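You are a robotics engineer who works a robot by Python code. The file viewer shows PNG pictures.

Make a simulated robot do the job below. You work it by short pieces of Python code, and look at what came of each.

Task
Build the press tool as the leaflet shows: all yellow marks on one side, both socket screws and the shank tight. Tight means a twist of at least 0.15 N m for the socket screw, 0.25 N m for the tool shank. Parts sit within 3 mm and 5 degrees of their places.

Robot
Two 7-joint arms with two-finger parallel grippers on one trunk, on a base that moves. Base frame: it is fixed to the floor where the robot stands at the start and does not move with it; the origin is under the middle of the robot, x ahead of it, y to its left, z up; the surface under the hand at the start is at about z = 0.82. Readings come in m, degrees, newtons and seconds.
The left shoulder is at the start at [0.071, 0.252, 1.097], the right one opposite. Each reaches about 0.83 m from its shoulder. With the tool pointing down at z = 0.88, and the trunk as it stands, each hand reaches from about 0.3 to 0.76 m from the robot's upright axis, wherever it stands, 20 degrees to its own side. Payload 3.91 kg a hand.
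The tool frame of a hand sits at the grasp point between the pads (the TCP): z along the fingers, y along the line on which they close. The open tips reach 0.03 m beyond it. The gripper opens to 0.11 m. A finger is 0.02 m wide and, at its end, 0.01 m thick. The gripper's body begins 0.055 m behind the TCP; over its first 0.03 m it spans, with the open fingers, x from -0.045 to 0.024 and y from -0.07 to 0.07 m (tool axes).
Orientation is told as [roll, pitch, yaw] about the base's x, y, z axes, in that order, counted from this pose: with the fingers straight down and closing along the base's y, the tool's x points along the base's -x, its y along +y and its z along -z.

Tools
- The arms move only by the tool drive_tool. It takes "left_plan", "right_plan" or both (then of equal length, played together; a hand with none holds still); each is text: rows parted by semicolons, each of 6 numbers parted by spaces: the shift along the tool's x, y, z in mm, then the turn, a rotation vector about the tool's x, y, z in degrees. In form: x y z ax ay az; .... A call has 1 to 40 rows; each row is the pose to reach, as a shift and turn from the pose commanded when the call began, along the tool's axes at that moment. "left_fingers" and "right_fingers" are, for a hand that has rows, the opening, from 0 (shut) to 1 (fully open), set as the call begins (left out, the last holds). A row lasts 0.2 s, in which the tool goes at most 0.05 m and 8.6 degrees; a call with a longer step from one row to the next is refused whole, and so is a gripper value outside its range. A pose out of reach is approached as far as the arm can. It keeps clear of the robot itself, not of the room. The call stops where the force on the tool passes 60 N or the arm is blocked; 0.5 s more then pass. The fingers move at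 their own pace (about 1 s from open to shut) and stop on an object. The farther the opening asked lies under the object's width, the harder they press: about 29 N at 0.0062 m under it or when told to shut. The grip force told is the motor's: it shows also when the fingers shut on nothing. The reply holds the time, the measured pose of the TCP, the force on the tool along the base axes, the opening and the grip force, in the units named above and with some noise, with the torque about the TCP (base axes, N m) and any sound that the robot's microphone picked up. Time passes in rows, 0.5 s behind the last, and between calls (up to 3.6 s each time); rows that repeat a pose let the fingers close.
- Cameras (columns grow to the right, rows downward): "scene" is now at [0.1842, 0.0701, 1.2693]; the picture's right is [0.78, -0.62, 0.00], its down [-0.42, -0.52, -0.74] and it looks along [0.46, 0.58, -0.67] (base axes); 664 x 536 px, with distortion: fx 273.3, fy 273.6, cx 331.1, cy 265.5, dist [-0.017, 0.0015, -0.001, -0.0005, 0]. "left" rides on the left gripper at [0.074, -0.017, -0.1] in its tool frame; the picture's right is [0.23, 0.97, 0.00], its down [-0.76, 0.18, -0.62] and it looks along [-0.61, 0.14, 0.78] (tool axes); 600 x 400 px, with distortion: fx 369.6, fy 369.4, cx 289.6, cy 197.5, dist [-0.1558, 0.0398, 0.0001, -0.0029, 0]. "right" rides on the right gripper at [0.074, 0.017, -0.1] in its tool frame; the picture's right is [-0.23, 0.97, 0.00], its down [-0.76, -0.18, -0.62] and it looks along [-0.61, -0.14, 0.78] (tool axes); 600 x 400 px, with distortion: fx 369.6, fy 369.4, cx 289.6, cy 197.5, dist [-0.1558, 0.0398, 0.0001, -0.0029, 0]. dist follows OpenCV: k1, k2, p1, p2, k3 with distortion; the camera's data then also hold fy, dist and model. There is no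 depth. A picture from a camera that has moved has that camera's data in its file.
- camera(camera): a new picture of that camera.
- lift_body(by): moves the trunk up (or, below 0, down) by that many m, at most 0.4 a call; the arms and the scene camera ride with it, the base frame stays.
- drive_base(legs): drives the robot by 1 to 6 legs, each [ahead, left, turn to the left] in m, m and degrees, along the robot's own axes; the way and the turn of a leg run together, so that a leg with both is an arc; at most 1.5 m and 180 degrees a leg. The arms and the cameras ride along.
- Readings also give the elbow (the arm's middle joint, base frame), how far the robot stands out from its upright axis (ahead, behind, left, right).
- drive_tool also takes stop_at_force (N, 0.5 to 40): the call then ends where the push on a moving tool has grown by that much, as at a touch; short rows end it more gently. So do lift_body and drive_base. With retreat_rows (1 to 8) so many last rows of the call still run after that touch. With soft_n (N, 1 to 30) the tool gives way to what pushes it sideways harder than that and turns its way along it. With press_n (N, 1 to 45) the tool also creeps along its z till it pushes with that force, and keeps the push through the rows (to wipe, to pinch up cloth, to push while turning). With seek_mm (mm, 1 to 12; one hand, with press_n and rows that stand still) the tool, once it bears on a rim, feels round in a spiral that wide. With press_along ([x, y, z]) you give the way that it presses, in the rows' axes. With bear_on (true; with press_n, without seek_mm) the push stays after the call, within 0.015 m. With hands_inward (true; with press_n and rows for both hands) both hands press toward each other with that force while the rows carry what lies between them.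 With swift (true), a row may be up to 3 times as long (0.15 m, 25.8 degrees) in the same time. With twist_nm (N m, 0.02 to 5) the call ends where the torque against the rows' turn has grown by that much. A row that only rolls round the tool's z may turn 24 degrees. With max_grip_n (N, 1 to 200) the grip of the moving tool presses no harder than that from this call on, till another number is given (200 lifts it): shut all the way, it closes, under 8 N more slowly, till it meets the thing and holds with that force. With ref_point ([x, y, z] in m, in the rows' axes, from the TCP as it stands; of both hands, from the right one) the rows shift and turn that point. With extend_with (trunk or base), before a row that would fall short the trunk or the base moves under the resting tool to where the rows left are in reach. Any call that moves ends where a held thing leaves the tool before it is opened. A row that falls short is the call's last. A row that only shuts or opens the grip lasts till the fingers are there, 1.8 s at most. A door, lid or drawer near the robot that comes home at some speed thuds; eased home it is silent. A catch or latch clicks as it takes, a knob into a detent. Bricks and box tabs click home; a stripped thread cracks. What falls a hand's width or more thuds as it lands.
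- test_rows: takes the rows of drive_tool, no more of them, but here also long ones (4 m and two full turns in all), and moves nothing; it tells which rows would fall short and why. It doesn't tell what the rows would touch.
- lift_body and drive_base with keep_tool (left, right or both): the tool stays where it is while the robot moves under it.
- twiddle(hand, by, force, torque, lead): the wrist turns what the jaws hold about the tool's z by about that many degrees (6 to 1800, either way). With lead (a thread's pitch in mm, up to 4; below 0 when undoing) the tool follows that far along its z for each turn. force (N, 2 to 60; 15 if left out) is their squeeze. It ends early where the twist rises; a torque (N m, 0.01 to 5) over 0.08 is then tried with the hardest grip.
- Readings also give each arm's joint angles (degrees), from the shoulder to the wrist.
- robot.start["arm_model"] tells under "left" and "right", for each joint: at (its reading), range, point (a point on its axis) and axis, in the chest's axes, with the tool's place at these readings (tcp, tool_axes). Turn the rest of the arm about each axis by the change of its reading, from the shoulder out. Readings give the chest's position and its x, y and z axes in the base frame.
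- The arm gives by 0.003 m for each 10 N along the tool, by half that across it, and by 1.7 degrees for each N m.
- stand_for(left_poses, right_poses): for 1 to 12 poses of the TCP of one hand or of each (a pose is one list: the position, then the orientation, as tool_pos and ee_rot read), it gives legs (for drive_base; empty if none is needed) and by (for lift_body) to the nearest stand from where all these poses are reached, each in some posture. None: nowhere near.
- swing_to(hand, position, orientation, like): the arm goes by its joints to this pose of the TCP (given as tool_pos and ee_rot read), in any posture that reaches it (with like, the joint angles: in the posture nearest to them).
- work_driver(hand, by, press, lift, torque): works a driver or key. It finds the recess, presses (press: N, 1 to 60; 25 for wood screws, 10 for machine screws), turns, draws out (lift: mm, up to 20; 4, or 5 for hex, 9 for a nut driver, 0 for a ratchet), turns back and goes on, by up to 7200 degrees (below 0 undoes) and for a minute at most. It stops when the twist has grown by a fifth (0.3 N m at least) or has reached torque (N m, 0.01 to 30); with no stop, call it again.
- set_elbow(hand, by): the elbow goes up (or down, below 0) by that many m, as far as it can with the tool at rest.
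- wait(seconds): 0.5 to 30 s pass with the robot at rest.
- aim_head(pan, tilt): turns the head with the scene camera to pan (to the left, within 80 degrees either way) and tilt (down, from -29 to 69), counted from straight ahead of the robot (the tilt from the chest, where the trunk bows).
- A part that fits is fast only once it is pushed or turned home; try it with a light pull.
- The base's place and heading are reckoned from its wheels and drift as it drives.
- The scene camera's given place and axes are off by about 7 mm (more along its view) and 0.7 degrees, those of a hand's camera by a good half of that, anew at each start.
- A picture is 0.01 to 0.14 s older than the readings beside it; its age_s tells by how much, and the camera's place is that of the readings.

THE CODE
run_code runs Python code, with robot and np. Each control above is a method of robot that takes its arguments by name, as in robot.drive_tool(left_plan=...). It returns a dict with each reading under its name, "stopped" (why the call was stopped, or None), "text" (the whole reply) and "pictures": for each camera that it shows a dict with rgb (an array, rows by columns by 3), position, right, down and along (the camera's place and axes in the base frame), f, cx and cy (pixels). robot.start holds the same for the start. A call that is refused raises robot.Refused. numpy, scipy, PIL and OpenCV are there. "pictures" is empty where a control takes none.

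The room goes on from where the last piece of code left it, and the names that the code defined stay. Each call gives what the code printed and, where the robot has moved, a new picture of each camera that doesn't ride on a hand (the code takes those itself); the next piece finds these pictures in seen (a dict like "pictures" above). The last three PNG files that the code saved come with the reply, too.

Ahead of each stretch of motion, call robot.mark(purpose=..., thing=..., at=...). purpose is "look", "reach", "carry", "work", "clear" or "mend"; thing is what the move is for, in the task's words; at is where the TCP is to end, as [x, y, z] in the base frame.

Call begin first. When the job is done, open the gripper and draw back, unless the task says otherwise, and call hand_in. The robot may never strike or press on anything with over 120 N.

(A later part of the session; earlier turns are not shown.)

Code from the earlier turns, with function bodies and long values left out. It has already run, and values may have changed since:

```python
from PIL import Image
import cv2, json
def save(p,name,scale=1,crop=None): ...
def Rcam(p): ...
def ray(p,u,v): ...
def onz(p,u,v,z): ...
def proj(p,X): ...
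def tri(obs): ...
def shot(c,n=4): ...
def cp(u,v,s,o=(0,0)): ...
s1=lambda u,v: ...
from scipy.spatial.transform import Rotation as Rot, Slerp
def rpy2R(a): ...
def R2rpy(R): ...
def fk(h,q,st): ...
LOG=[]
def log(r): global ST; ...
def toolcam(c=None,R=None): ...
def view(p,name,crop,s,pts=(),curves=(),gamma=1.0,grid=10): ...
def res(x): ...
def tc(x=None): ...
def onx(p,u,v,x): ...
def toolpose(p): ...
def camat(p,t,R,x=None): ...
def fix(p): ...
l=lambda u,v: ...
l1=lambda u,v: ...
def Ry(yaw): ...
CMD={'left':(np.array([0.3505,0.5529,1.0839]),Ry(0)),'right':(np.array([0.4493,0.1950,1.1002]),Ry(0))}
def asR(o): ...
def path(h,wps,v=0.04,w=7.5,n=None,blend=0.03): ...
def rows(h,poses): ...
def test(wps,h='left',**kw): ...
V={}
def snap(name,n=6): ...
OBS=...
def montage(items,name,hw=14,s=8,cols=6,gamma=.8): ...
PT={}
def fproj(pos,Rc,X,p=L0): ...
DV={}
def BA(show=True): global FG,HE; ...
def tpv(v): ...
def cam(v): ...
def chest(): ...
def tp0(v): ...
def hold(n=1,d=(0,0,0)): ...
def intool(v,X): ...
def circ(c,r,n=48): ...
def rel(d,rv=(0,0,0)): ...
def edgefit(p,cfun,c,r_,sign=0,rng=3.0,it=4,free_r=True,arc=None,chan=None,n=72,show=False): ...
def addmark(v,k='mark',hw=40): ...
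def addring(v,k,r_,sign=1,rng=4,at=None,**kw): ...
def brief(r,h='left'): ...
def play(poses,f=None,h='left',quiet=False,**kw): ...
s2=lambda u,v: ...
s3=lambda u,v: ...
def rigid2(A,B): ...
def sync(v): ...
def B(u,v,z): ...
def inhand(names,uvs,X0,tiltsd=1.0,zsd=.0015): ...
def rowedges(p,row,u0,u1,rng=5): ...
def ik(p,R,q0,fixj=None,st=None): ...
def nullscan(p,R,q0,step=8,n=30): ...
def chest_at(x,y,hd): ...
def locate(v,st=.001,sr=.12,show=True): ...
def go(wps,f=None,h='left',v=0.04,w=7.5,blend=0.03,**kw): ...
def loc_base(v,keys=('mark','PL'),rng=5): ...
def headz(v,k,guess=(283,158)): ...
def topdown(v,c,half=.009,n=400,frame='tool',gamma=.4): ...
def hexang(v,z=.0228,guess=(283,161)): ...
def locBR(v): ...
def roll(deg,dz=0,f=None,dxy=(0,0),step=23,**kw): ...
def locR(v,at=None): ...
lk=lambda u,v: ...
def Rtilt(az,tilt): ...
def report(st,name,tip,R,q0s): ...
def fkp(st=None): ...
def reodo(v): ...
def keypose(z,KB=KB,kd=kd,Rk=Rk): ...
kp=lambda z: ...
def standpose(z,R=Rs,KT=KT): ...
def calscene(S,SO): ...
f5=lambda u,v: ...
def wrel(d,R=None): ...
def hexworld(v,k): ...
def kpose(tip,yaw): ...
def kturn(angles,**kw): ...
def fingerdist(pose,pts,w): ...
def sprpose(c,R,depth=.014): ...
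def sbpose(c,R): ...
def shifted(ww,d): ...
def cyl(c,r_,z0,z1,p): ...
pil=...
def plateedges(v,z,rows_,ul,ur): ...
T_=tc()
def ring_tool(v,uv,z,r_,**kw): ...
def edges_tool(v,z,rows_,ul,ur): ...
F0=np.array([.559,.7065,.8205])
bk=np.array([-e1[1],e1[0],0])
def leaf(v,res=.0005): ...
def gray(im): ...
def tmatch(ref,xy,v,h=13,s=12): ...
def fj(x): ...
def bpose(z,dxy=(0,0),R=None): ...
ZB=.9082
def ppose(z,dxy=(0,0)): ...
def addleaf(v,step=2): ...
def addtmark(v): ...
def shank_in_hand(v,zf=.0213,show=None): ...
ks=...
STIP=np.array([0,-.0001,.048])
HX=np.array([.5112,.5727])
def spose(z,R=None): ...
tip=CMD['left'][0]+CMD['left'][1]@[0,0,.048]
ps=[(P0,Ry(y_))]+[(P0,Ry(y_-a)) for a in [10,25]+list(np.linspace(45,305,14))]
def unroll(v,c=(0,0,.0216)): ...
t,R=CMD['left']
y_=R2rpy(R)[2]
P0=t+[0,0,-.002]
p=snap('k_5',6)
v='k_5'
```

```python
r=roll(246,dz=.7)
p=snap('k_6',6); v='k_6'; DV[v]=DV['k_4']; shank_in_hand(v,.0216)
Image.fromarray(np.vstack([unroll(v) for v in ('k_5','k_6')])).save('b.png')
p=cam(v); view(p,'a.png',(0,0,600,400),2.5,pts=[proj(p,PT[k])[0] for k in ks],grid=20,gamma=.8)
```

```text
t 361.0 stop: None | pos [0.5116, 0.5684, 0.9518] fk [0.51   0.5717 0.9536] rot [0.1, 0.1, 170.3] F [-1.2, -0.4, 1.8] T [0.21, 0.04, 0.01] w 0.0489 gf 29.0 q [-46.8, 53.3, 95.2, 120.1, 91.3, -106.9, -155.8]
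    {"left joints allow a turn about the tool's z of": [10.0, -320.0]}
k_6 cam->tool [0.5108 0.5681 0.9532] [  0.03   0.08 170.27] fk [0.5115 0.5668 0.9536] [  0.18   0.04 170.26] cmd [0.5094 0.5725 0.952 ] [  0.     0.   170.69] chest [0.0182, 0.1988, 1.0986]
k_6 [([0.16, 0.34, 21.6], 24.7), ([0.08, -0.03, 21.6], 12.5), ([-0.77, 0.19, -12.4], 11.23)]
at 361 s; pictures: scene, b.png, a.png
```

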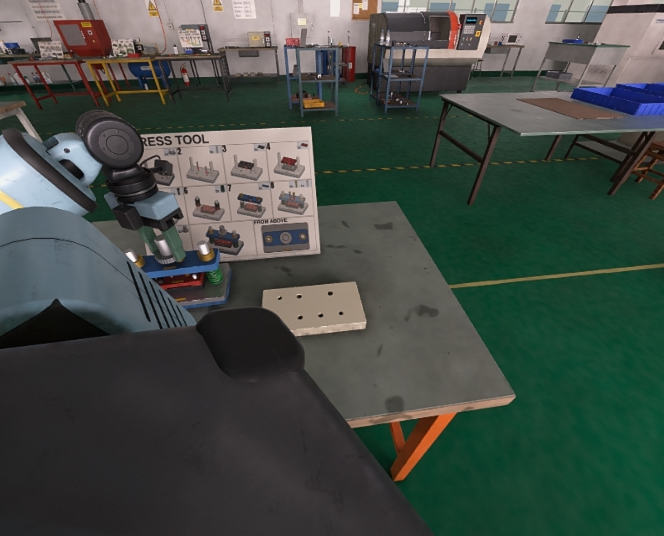

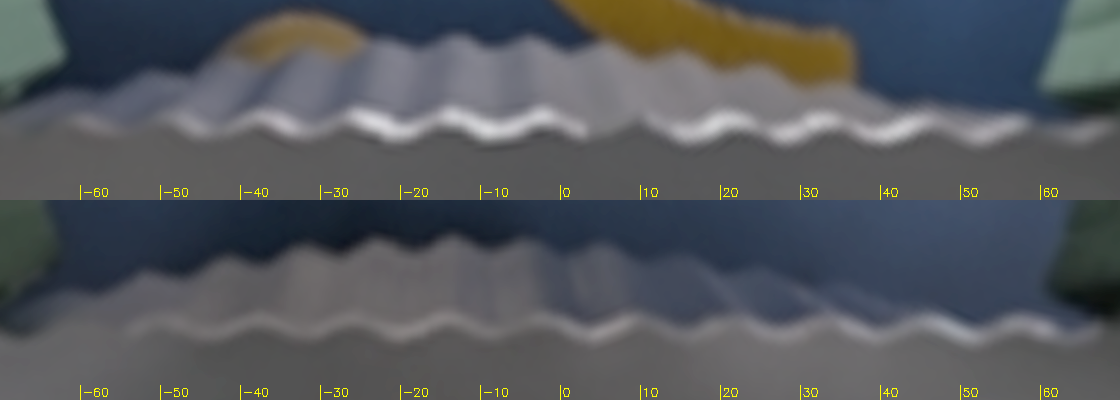

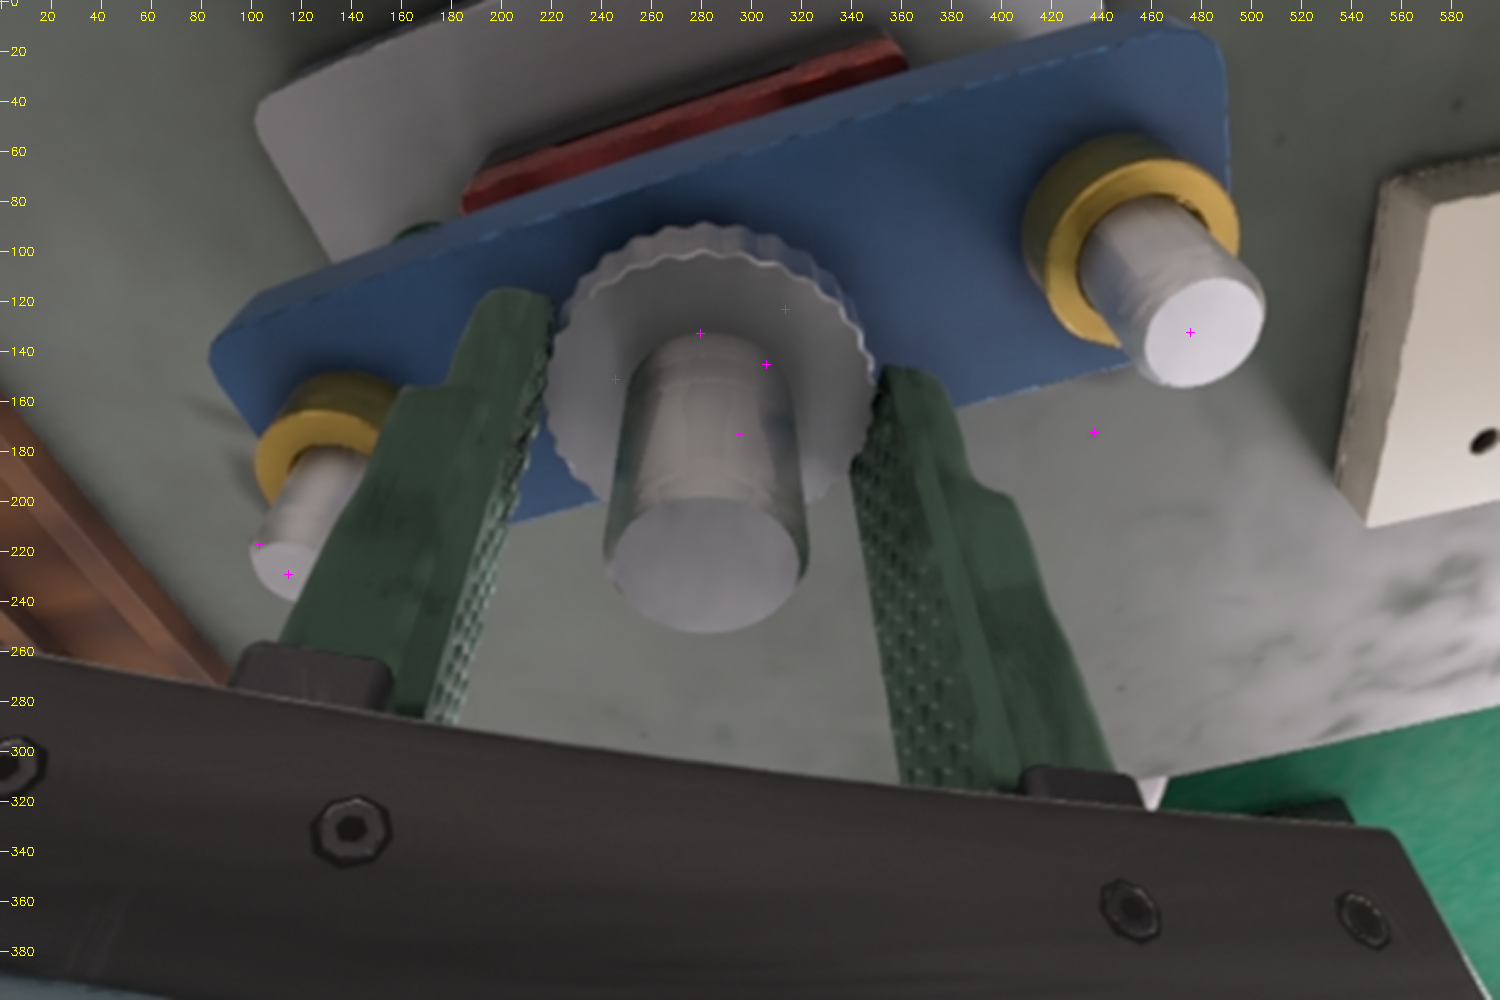

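```python
def stroke(deg,f,lead=0,dxyz=(0,0,0),tilt=None,**kw):
    p,R=CMD['left']; s=np.sign(deg); y=R2rpy(R)[2]; p1=p+np.array(dxyz)/1e3
    if tilt is not None: R=Rot.from_rotvec([-tilt[0],-tilt[1],0],degrees=True).as_matrix()@R; CMD['left']=(p,R)
    n=int(np.ceil((abs(deg)-16)/23.5)); an=list(np.linspace(8,abs(deg)-8,n+1))+[abs(deg)]
    ps=[(p,R)]+[(p1-[0,0,lead*a/360e3],Ry(y-s*a)) for a in an]
    try: return play(ps,f=f,**kw)
    except robot.Refused as e:
        print('refused:',e)
        ps=[(p,R)]+[(p1-[0,0,lead*abs(deg)/360e3*(.5 if a<abs(deg) else 1)],Ry(y-s*a)) for a in an]; return play(ps,f=f,**kw)
r=stroke(-316,.52,tilt=(.25,.05),dxyz=(-.1,0,.8))
p=snap('k_7',6); DV['k_7']=DV['k_2']; shank_in_hand('k_7',.0212)
r=stroke(316,0,lead=1.5)
p=snap('k_8',6); DV['k_8']=DV['k_4']; shank_in_hand('k_8',.0212)
Image.fromarray(np.vstack([unroll(v) for v in ('k_7','k_8')])).save('b.png')
v='k_7'; p=cam(v); view(p,'a.png',(0,0,600,400),2.5,pts=[proj(p,PT[k])[0] for k in ks],grid=20,gamma=.8)
```

```text
t 365.3 stop: None | pos [0.5128, 0.5675, 0.9524] fk [0.5096 0.5724 0.9528] rot [-0.3, 0.0, 126.5] F [-0.5, 0.2, -0.4] T [-0.01, -0.01, 0.0] w 0.0568 gf 0.0 q [-50.2, 52.9, 96.6, 120.4, 92.1, -104.7, 160.4]
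    {"left joints allow a turn about the tool's z of": [330.0, -10.0]}
k_7 cam->tool [0.512  0.568  0.9519] [ -0.31   0.12 126.48] fk [0.5111 0.5675 0.9528] [ -0.18   0.03 126.5 ] cmd [0.5093 0.5725 0.9528] [  0.     0.   126.69] chest [0.0186, 0.199, 1.0983]
k_7 [([-0.12, 0.28, 21.2], 24.7), ([-0.02, 0.75, 21.2], 12.5), ([-1.2, 0.52, -12.8], 11.21)]
t 369.1 stop: None | pos [0.5119, 0.567, 0.9511] fk [0.5103 0.5725 0.9523] rot [-0.1, 0.0, 170.4] F [-1.3, -0.1, 0.5] T [0.02, 0.02, 0.04] w 0.0488 gf 28.9 q [-46.5, 53.1, 94.7, 120.5, 90.7, -106.8, -155.5]
    {"left joints allow a turn about the tool's z of": [10.0, -320.0]}
k_8 cam->tool [0.5109 0.5683 0.9511] [ -0.16   0.17 170.38] fk [0.5118 0.5676 0.9523] [ -0.14   0.17 170.48] cmd [0.5093 0.5725 0.9515] [  0.     0.   170.69] chest [0.0191, 0.1996, 1.0997]
k_8 [([-0.09, 0.48, 21.2], 24.7), ([-0.05, -0.1, 21.2], 12.5), ([-1.03, 0.1, -12.8], 11.23)]
at 369 s; pictures: scene, b.png, a.png
```

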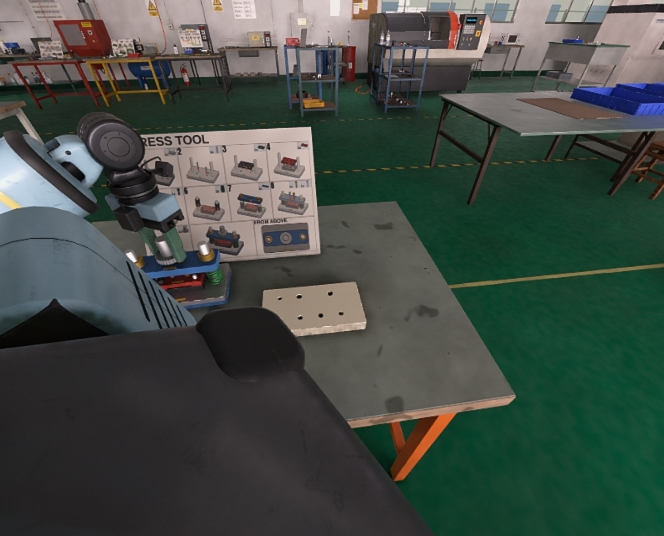

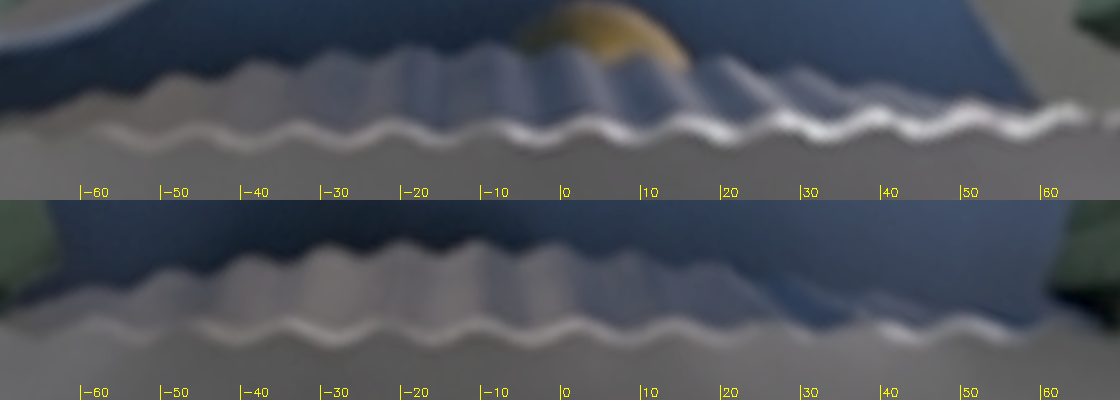

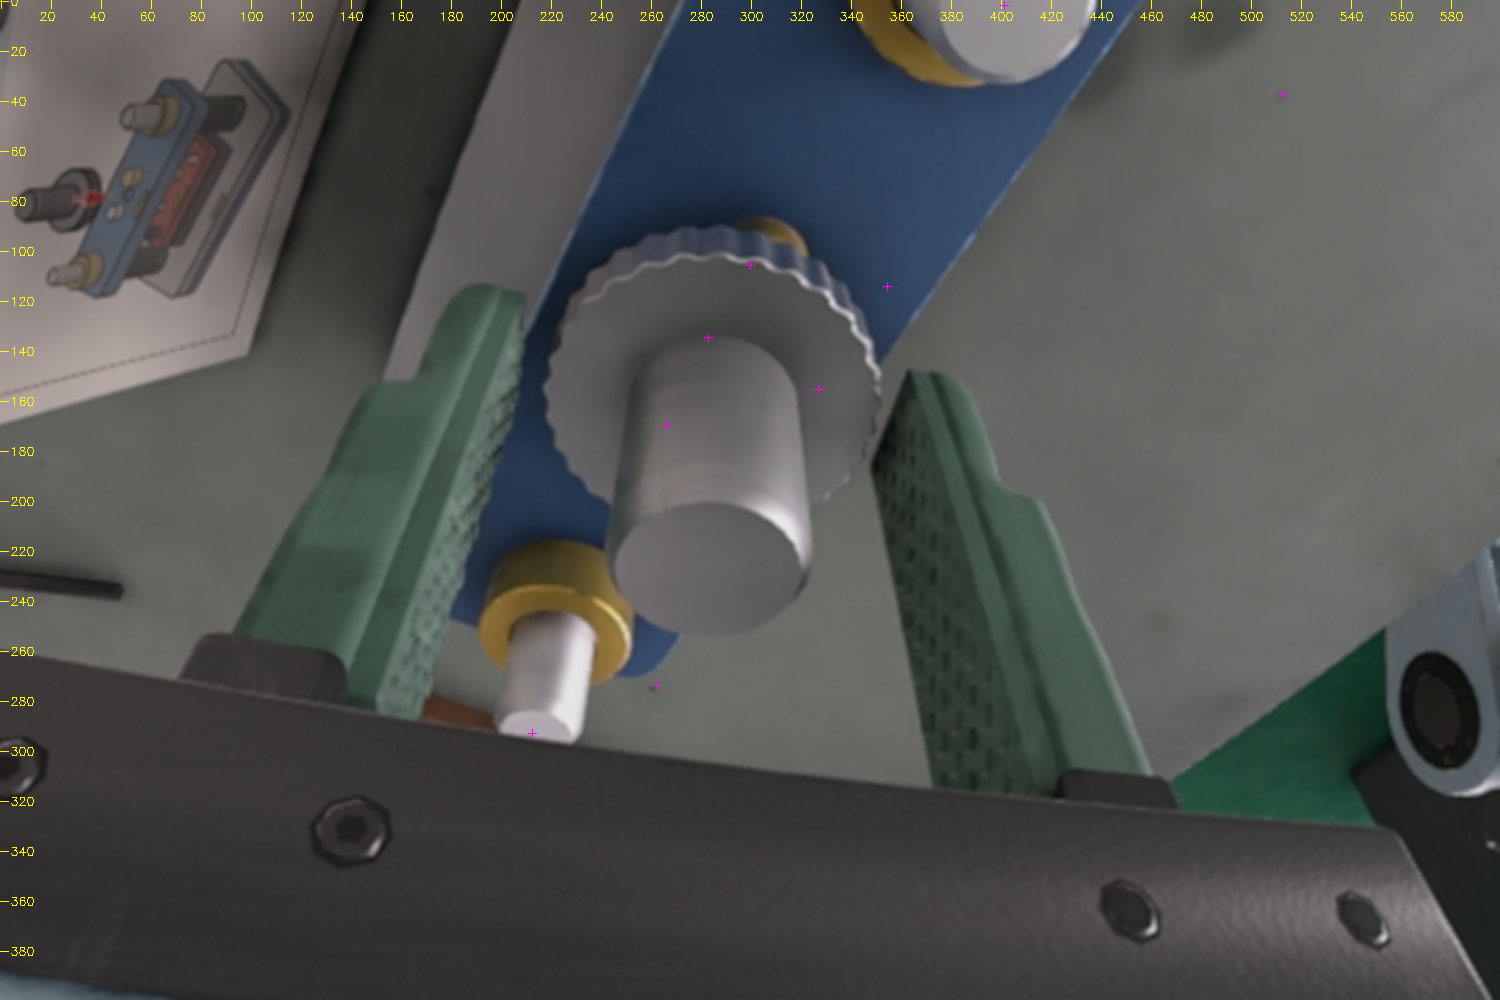

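```python
for i in range(3):
    r=stroke(-322 if i else -316,.52,quiet=True)
    p=snap('k_o%d'%i,3); shank_in_hand('k_o%d'%i,.0212)
    r=stroke(322,0,lead=1.5)
    p=snap('k_c%d'%i,3); shank_in_hand('k_c%d'%i,.0212)
    if r['stopped'] or r['left_force'][2]>3 or abs(r['left_torque'][2])>.1: break
Image.fromarray(np.vstack([unroll(v%j) for j in range(i+1) for v in ('k_o%d','k_c%d')])).save('b.png')
v='k_c%d'%i; DV[v]=DV['k_4']; p=cam(v); view(p,'a.png',(0,0,600,400),2.5,pts=[proj(p,PT[k])[0] for k in ks],grid=20,gamma=.8)
```

```text
k_o0 cam->tool [0.5122 0.5679 0.9498] [ -0.36   0.12 126.59] fk [0.5127 0.5687 0.9512] [ -0.31   0.05 126.49] cmd [0.5093 0.5725 0.9515] [  0.     0.   126.69] chest [0.0195, 0.2005, 1.0999]
k_o0 [([-0.06, 0.02, 21.2], 24.7), ([0.01, 0.71, 21.2], 12.5), ([-1.14, 0.38, -12.8], 11.24)]
t 377.0 stop: None | pos [0.5113, 0.5668, 0.9506] fk [0.5097 0.5725 0.9499] rot [-0.3, 0.0, 164.3] F [-0.2, -1.1, 0.5] T [0.05, 0.01, 0.06] w 0.0488 gf 29.0 q [-46.3, 53.0, 94.3, 120.6, 90.4, -106.7, -161.5]
    {"left joints allow a turn about the tool's z of": [10.0, -330.0]}
k_c0 cam->tool [0.5106 0.5669 0.9491] [ -0.33   0.1  164.33] fk [0.5112 0.5676 0.9499] [ -0.25   0.12 164.51] cmd [0.5093 0.5725 0.9502] [  0.     0.   164.69] chest [0.0186, 0.1995, 1.0991]
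k_c0 [([-0.43, 0.31, 21.2], 24.7), ([-0.43, -0.14, 21.2], 12.5), ([-1.67, 0.17, -12.8], 11.29)]
k_o1 cam->tool [0.5114 0.568  0.9501] [ -0.21   0.2  126.43] fk [0.511  0.5682 0.9513] [ -0.21   0.26 126.55] cmd [0.5093 0.5725 0.9502] [  0.     0.   126.69] chest [0.0186, 0.1994, 1.0988]
k_o1 [([0.73, -1.01, 21.2], 24.7), ([0.76, -0.14, 21.2], 12.5), ([0.15, -0.43, -12.8], 11.05)]
t 385.0 stop: None | pos [0.5107, 0.5673, 0.9492] fk [0.5102 0.572  0.9485] rot [0.1, 0.2, 164.2] F [-1.0, -0.3, 3.1] T [-0.01, -0.06, 0.07] w 0.0487 gf 28.5 q [-46.5, 53.0, 94.6, 120.4, 90.8, -106.6, -161.9]
    {"left joints allow a turn about the tool's z of": [10.0, -330.0]}
k_c1 cam->tool [0.511  0.5682 0.9503] [ -0.01   0.08 164.23] fk [0.5117 0.5671 0.9485] [  0.02   0.14 164.23] cmd [0.5093 0.5725 0.9488] [  0.     0.   164.69] chest [0.0191, 0.1987, 1.0966]
k_c1 [([0.72, 0.52, 21.2], 24.7), ([0.59, -0.12, 21.2], 12.5), ([-0.14, 0.11, -12.8], 11.15)]
at 385 s; pictures: scene, b.png, a.png
```

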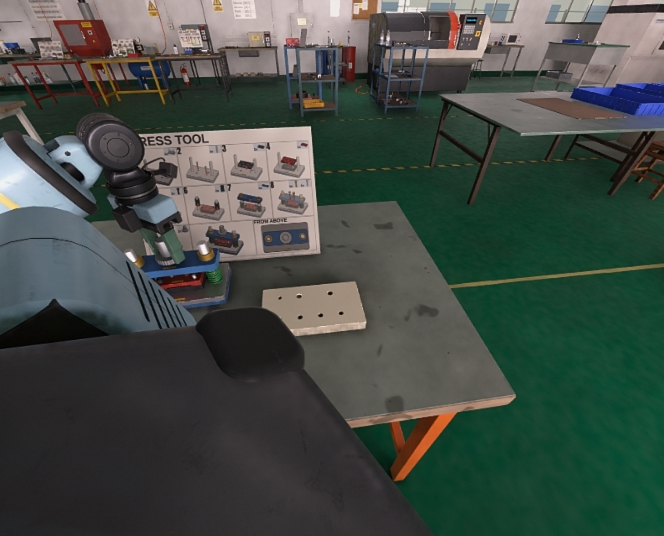

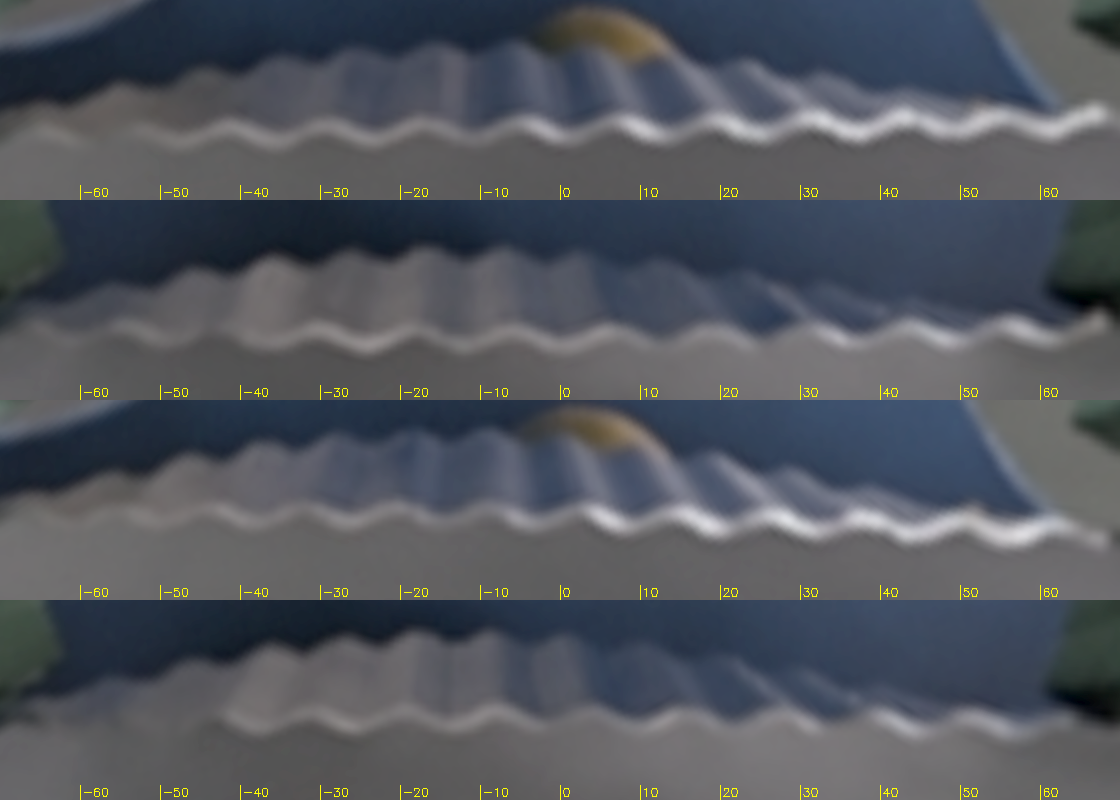

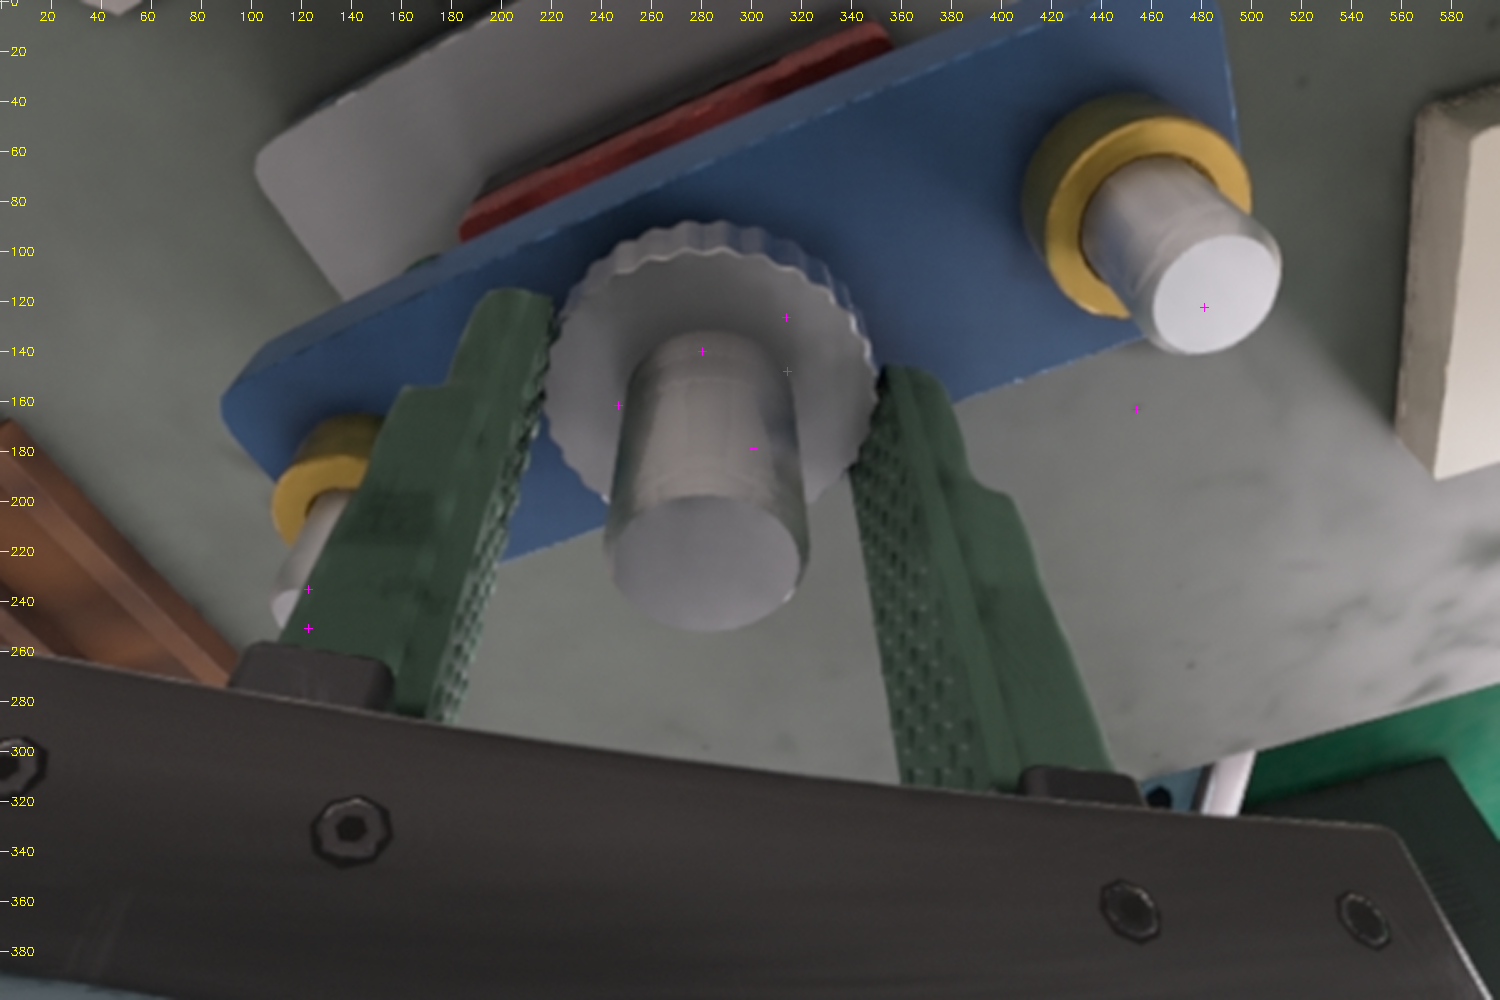

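```python
def slowstroke(deg=322,lead=1.5,top=12,**kw):
    p,R=CMD['left']; y=R2rpy(R)[2]; up=[x for x in (3,6,9,12,15) if x<top]; n=int(np.ceil((deg-sum(up)-10)/top)); st=up+[(deg-sum(up)-10)/n]*n+[7,3]
    return play([(p-[0,0,lead*a/360e3],Ry(y-a)) for a in np.cumsum(st)],**kw)
r=stroke(-322,.52,quiet=True)
p=snap('k_o2',4); shank_in_hand('k_o2',.0212)
r=play(hold(1),f=0)
r=slowstroke(top=14,twist_nm=.3)
p=snap('k_c2',4); shank_in_hand('k_c2',.0212)
Image.fromarray(np.vstack([unroll(v) for v in ('k_o2','k_c2')])).save('b.png')
v='k_c2'; DV[v]=DV['k_4']; p=cam(v); view(p,'a.png',(0,0,600,400),2.5,pts=[proj(p,PT[k])[0] for k in ks],grid=20,gamma=.8)
```

```text
k_o2 cam->tool [0.5128 0.5691 0.9471] [ -0.2    0.13 126.31] fk [0.5127 0.5679 0.9481] [ -0.11   0.16 126.36] cmd [0.5093 0.5725 0.9488] [  0.     0.   126.69] chest [0.0195, 0.1998, 1.0976]
k_o2 [([-0.6, 0.31, 21.2], 24.7), ([-0.75, 1.2, 21.2], 12.5), ([-1.75, 0.63, -12.8], 11.23)]
t 390.0 stop: None | pos [0.5115, 0.5679, 0.9482] fk [0.5108 0.5722 0.9476] rot [-0.1, 0.1, 126.3] F [0.7, -0.4, 0.0] T [0.03, 0.0, 0.0] w 0.0488 gf 28.8 q [-48.6, 52.9, 95.1, 120.5, 91.3, -105.0, 160.3]
    {'left_mean force': [-0.28, -0.31, 0.01], 'right_mean force': [-0.13, 0.01, 0.06], "left joints allow a turn about the tool's z of": [330.0, -10.0]}
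t 394.0 stop: stopped in row 18 (left hand): the torque grew by the amount asked; the commanded pose is now the measured one | pos [0.5114, 0.5679, 0.9471] fk [0.5105 0.5732 0.947 ] rot [0.1, 0.0, -68.9] F [1.1, -0.4, 0.1] T [-0.02, 0.02, -0.16] w 0.0488 gf 28.8 q [-46.2, 52.9, 94.0, 120.4, 90.5, -106.5, -35.3]
    {"left joints allow a turn about the tool's z of": [130.0, -200.0]}
k_c2 cam->tool [0.5118 0.5677 0.948 ] [ -0.01  -0.1  -69.04] fk [0.5121 0.5683 0.947 ] [ -0.01  -0.08 -69.08] cmd [0.5105 0.5732 0.947 ] [  0.     0.   -68.45] chest [0.0195, 0.1998, 1.0978]
k_c2 [([-0.7, 0.45, 21.2], 24.7), ([-0.83, -0.06, 21.2], 12.5), ([-2.17, 0.31, -12.8], 11.25)]
at 394 s; pictures: scene, b.png, a.png
```

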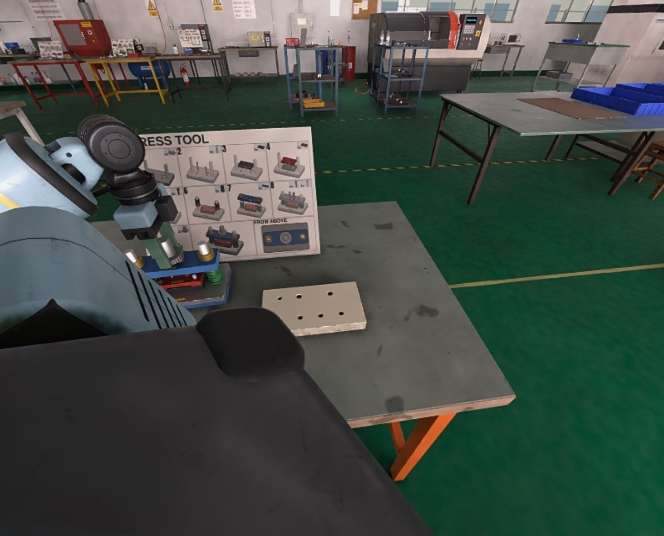

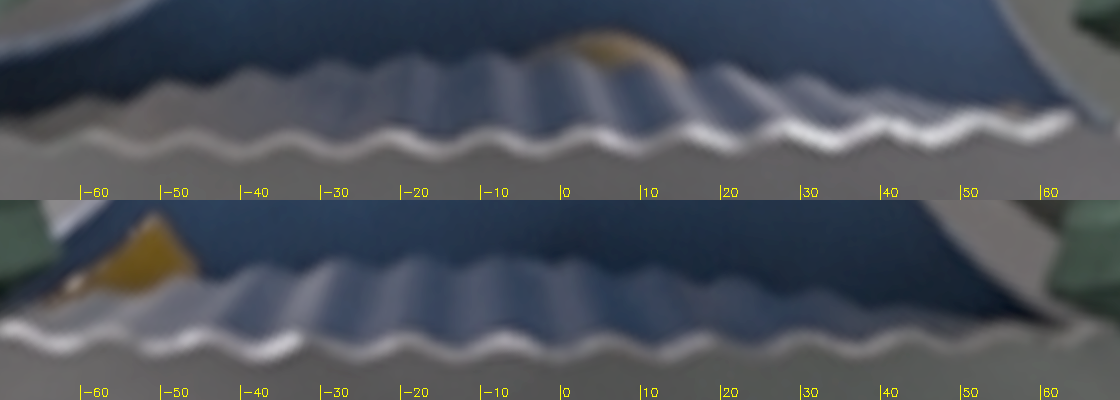

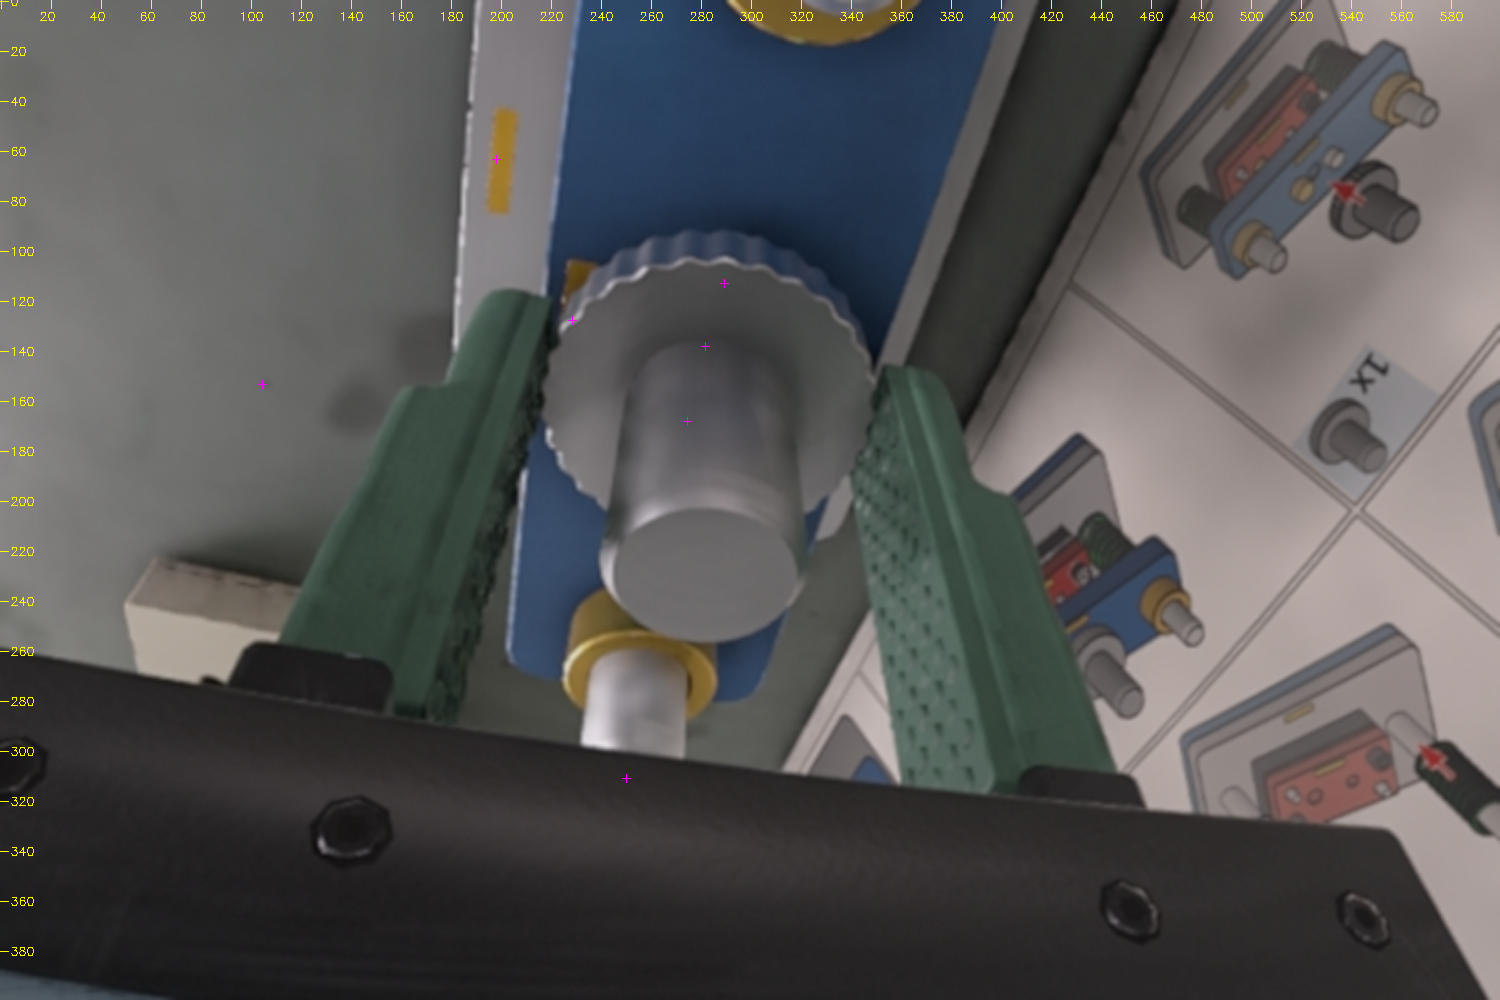

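```python
p0,R0=CMD['left']; y_=R2rpy(R0)[2]
r=play([(p0,Ry(y_-a)) for a in (1,2,3,4,5)],twist_nm=.9)
p=snap('k_c3',4)
Image.fromarray(np.vstack([unroll(v) for v in ('k_c2','k_c3')])).save('b.png')
```

```text
t 395.3 stop: None | pos [0.5114, 0.5679, 0.9471] fk [0.5107 0.573  0.9472] rot [0.1, -0.1, -73.3] F [0.0, -0.7, 0.3] T [-0.03, -0.03, 0.36] w 0.0488 gf 29.1 q [-46.1, 52.9, 94.0, 120.4, 90.5, -106.5, -39.5]
    {"left joints allow a turn about the tool's z of": [130.0, -210.0]}
k_c3 cam->tool [0.5125 0.5682 0.9478] [ -0.05  -0.09 -73.18] fk [0.5123 0.5681 0.9472] [  0.05  -0.16 -73.27] cmd [0.5105 0.5732 0.947 ] [  0.     0.   -73.45] chest [0.0195, 0.1997, 1.0978]
at 395 s; pictures: scene, b.png
```

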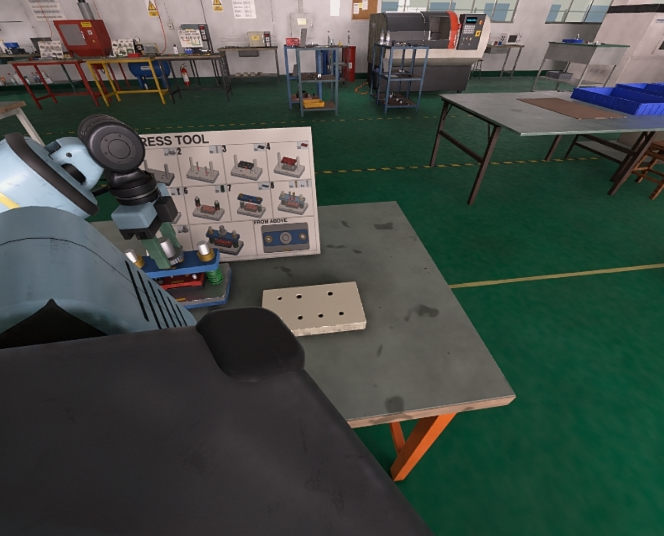

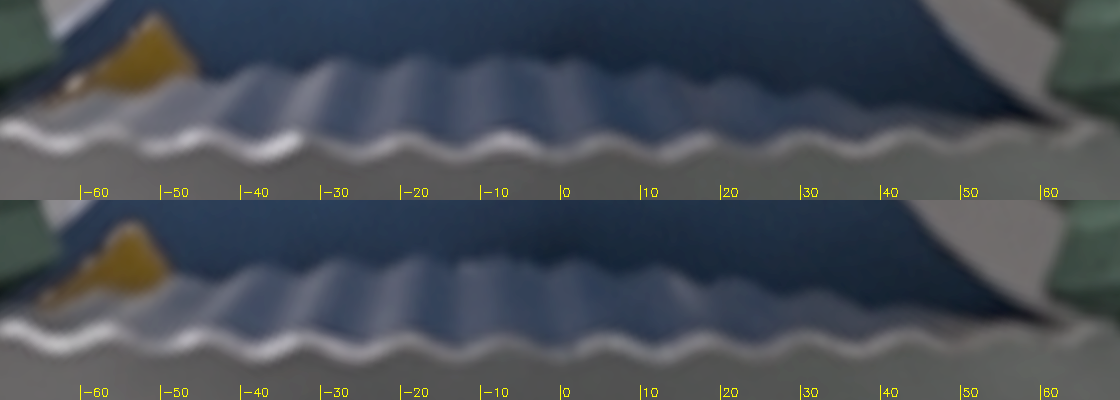

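```python
p0,R0=CMD['left']; y_=R2rpy(R0)[2]
r=play([(p0,Ry(y_-a)) for a in (1,2,3)])
print([l for l in r['text'].split('\n') if 'sound' in l.lower() or 'crack' in l.lower()])
p=snap('k_c4',4)
Image.fromarray(np.vstack([unroll(v) for v in ('k_c3','k_c4')])).save('b.png')
print([(e['clock'],k,e[k]) for e in LOG for k in e if 'sound' in k or 'heard' in k or 'micro' in k])
```

```text
t 396.1 stop: None | pos [0.5115, 0.5679, 0.9471] fk [0.5107 0.5733 0.9469] rot [0.0, 0.0, -75.8] F [-0.6, 0.0, 0.5] T [0.01, -0.01, 0.48] w 0.0488 gf 28.5 q [-46.0, 52.9, 93.9, 120.3, 90.5, -106.6, -42.2]
    {"left joints allow a turn about the tool's z of": [120.0, -210.0]}
[]
k_c4 cam->tool [0.5115 0.5679 0.9469] [ -0.06  -0.05 -75.99] fk [0.5122 0.5684 0.9469] [ -0.07  -0.16 -75.89] cmd [0.5105 0.5732 0.947 ] [  0.     0.   -76.45] chest [0.0195, 0.1997, 1.0978]
[]
at 396 s; pictures: scene, b.png
```

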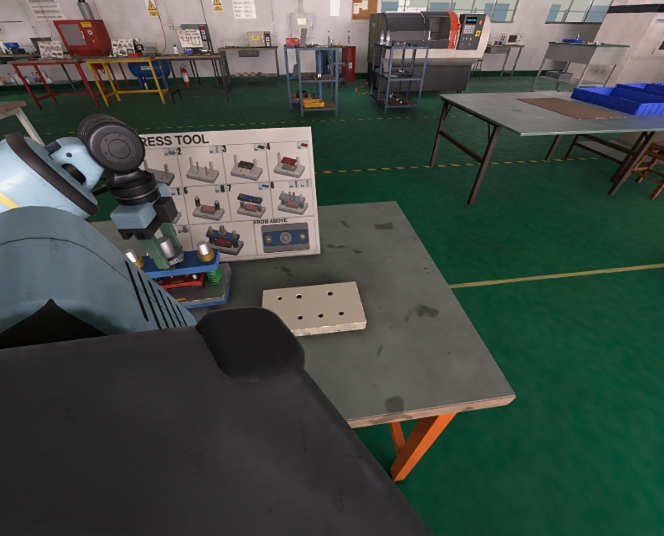

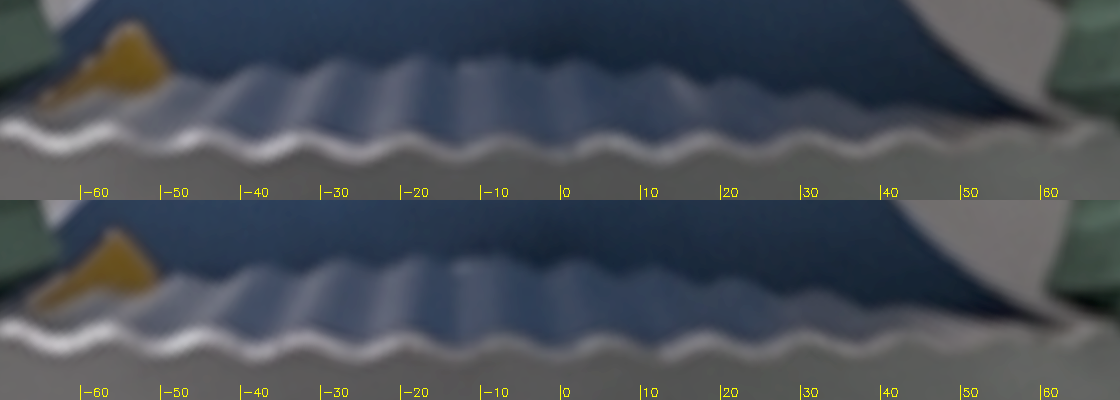

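```python
p0,R0=CMD['left']; E=np.array([.455,.68,1.02])
robot.mark(purpose='clear',thing='tool shank',at=list(E))
ps=hold(1)+path('left',[([p0[0],p0[1],1.02],R0),(E,R0)],blend=.02,v=.03)
tt=robot.test_rows(left_plan=rows('left',ps))['text']; print(tt)
stem=[np.array([HX[0]+.0125*np.cos(a),HX[1]+.0125*np.sin(a),.96]) for a in np.arange(0,6.3,.5)]
dd=[int(fingerdist(q,pil+stem,.077)*1e3) for q in ps]; print(dd)
if 'every' in tt and min(dd)>15:
    r=play(ps,f=.7)
    p=snap('fin',10); v='fin'; DV[v]=DV['b4']; p=cam(v)
    view(p,'a.png',(0,0,600,400),2.5,pts=[proj(p,PT[k])[0] for k in ('PL','PR','mark','tmark')]+[proj(p,[*HX,.959])[0]],grid=20,gamma=.8)
```

```text
every row is in reach
[25, 25, 25, 27, 37, 41, 50, 49, 54, 56]
t 398.9 stop: None | pos [0.4572, 0.6745, 1.0216] fk [0.4544 0.6786 1.0206] rot [0.0, -0.2, -77.0] F [-0.4, 1.1, -0.5] T [0.0, -0.02, -0.03] w 0.0768 gf 0.1 q [-55.2, 41.5, 111.7, 110.9, 96.2, -113.9, -63.2]
    {"left joints allow a turn about the tool's z of": [110.0, -230.0]}
fin cam->tool [0.4578 0.6758 1.0212] [ -0.01  -0.18 -77.07] fk [0.4572 0.6743 1.0206] [  0.03  -0.2  -77.01] cmd [0.455 0.68  1.02 ] [  0.     0.   -76.45] chest [0.019, 0.1988, 1.0989]
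at 399 s; pictures: scene, a.png
```

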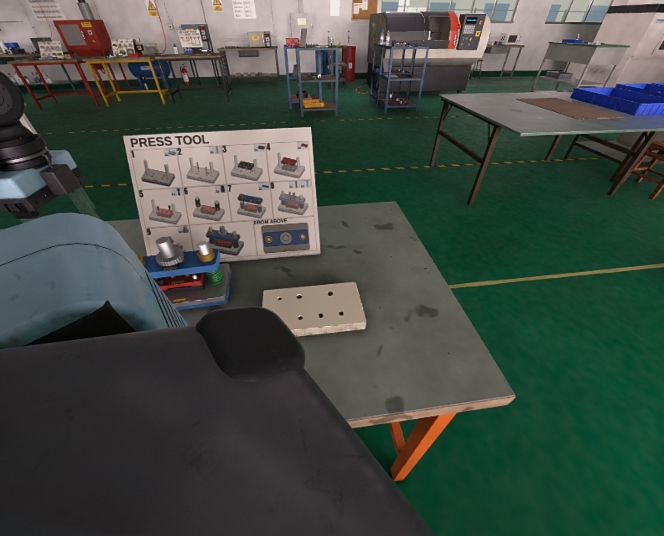

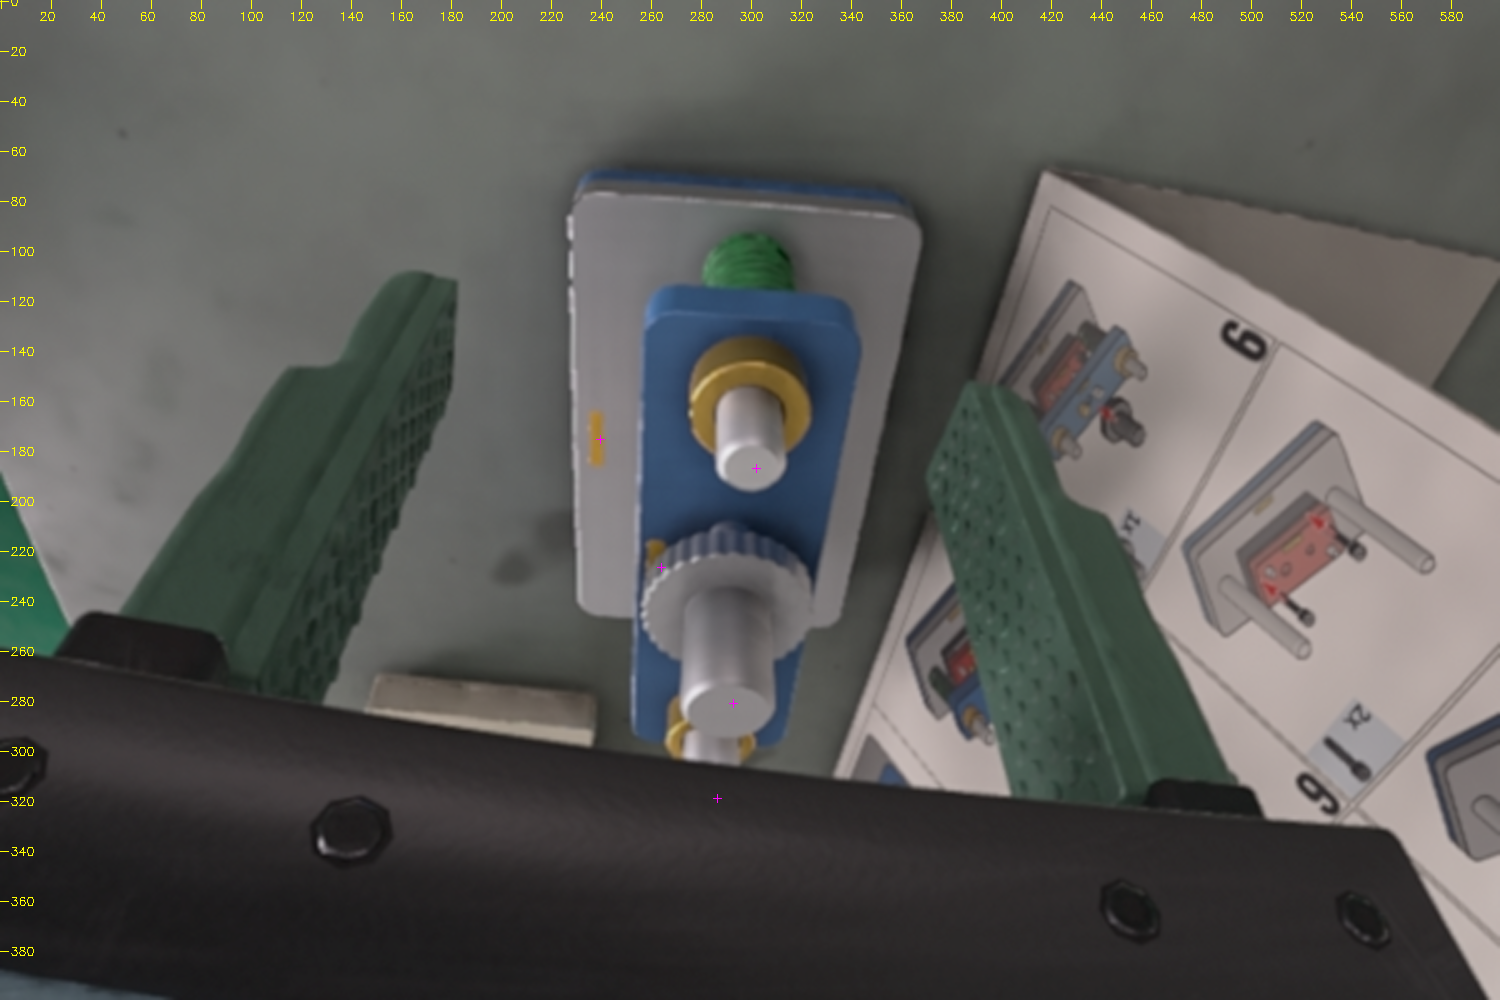

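```python
v='fin'
addring(v,'PL',.0064,sign=0,at=cp(751,468,2.5),rng=2,free_r=False); addmark(v,'mark',16); addleaf(v,1); OBS[v]['dotA']=cp(122,133,2.5)
locate(v,.003,.3); p=cam(v)
c,rr,e=edgefit(V[v],p,[*HX,.9595],.0112,rng=2.5); uv=proj(p,c)[0]; d=ray(p,*uv); o=np.array(p['position']); s_=((HX-o[:2])@d[:2])/(d[:2]@d[:2]); top=o+s_*d; print('stem top',top,rr,'flange bottom',top[2]-.0438,'heads top',ZB+.007)
cur=[proj(p,circ([*HX,z],r_,70)) for z,r_ in ((.9152,.025),(.9252,.025),(.959,.0112))]+[proj(p,circ(PT['tSm'],.0065,30)),proj(p,circ([*PT['PL'][:2],.843],.0144,40)),proj(p,circ([*PT['PL'][:2],ZB],.0154,40))]
a=view(p,None,(245,80,355,305),5,curves=cur,grid=20,gamma=.7); b=view(p,None,(245,80,355,305),5,grid=20,gamma=.7)
Image.fromarray(np.hstack([a,b])).save('a.png')
sc=shot('scene',12); view(sc,'b.png',(125,215,255,320),9,grid=0,gamma=.8)
s,h=np.meshgrid(np.arange(.125,.25,.00015),np.arange(.1,.005,-.00015)); X=F0+s[...,None]*np.array([.70-.559,.307-.7065,0])/np.hypot(.70-.559,.307-.7065)+h[...,None]*(bk*.5+np.array([0,0,.866]))
q=proj(cam('g9'),X.reshape(-1,3)).reshape(*s.shape,2).astype(np.float32); Image.fromarray(cv2.remap(np.clip(V['g9']['rgb'],0,255).astype(np.uint8),q[...,0],q[...,1],cv2.INTER_CUBIC)).save('c.png')
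```

```text
fin PL [300.32 187.05] r 6.4 e 0.2
fin mark [237.95 175.06]
locate fin [ 21.11  61.65 -33.32] [-11.13 -11.41 -21.61] {'PL': [-23.3, 60.1], 'mark': [0.7, 23.3], 'lf0': [-19.1, -27.5], 'lf16': [-5.8, -33.2], 'dotA': [44.9, -30.2]}
stem top [0.5134 0.5732 0.9589] 0.01018264643308968 flange bottom 0.9151135801527872 heads top 0.9152
at 399 s; pictures: a.png, b.png, c.png
```

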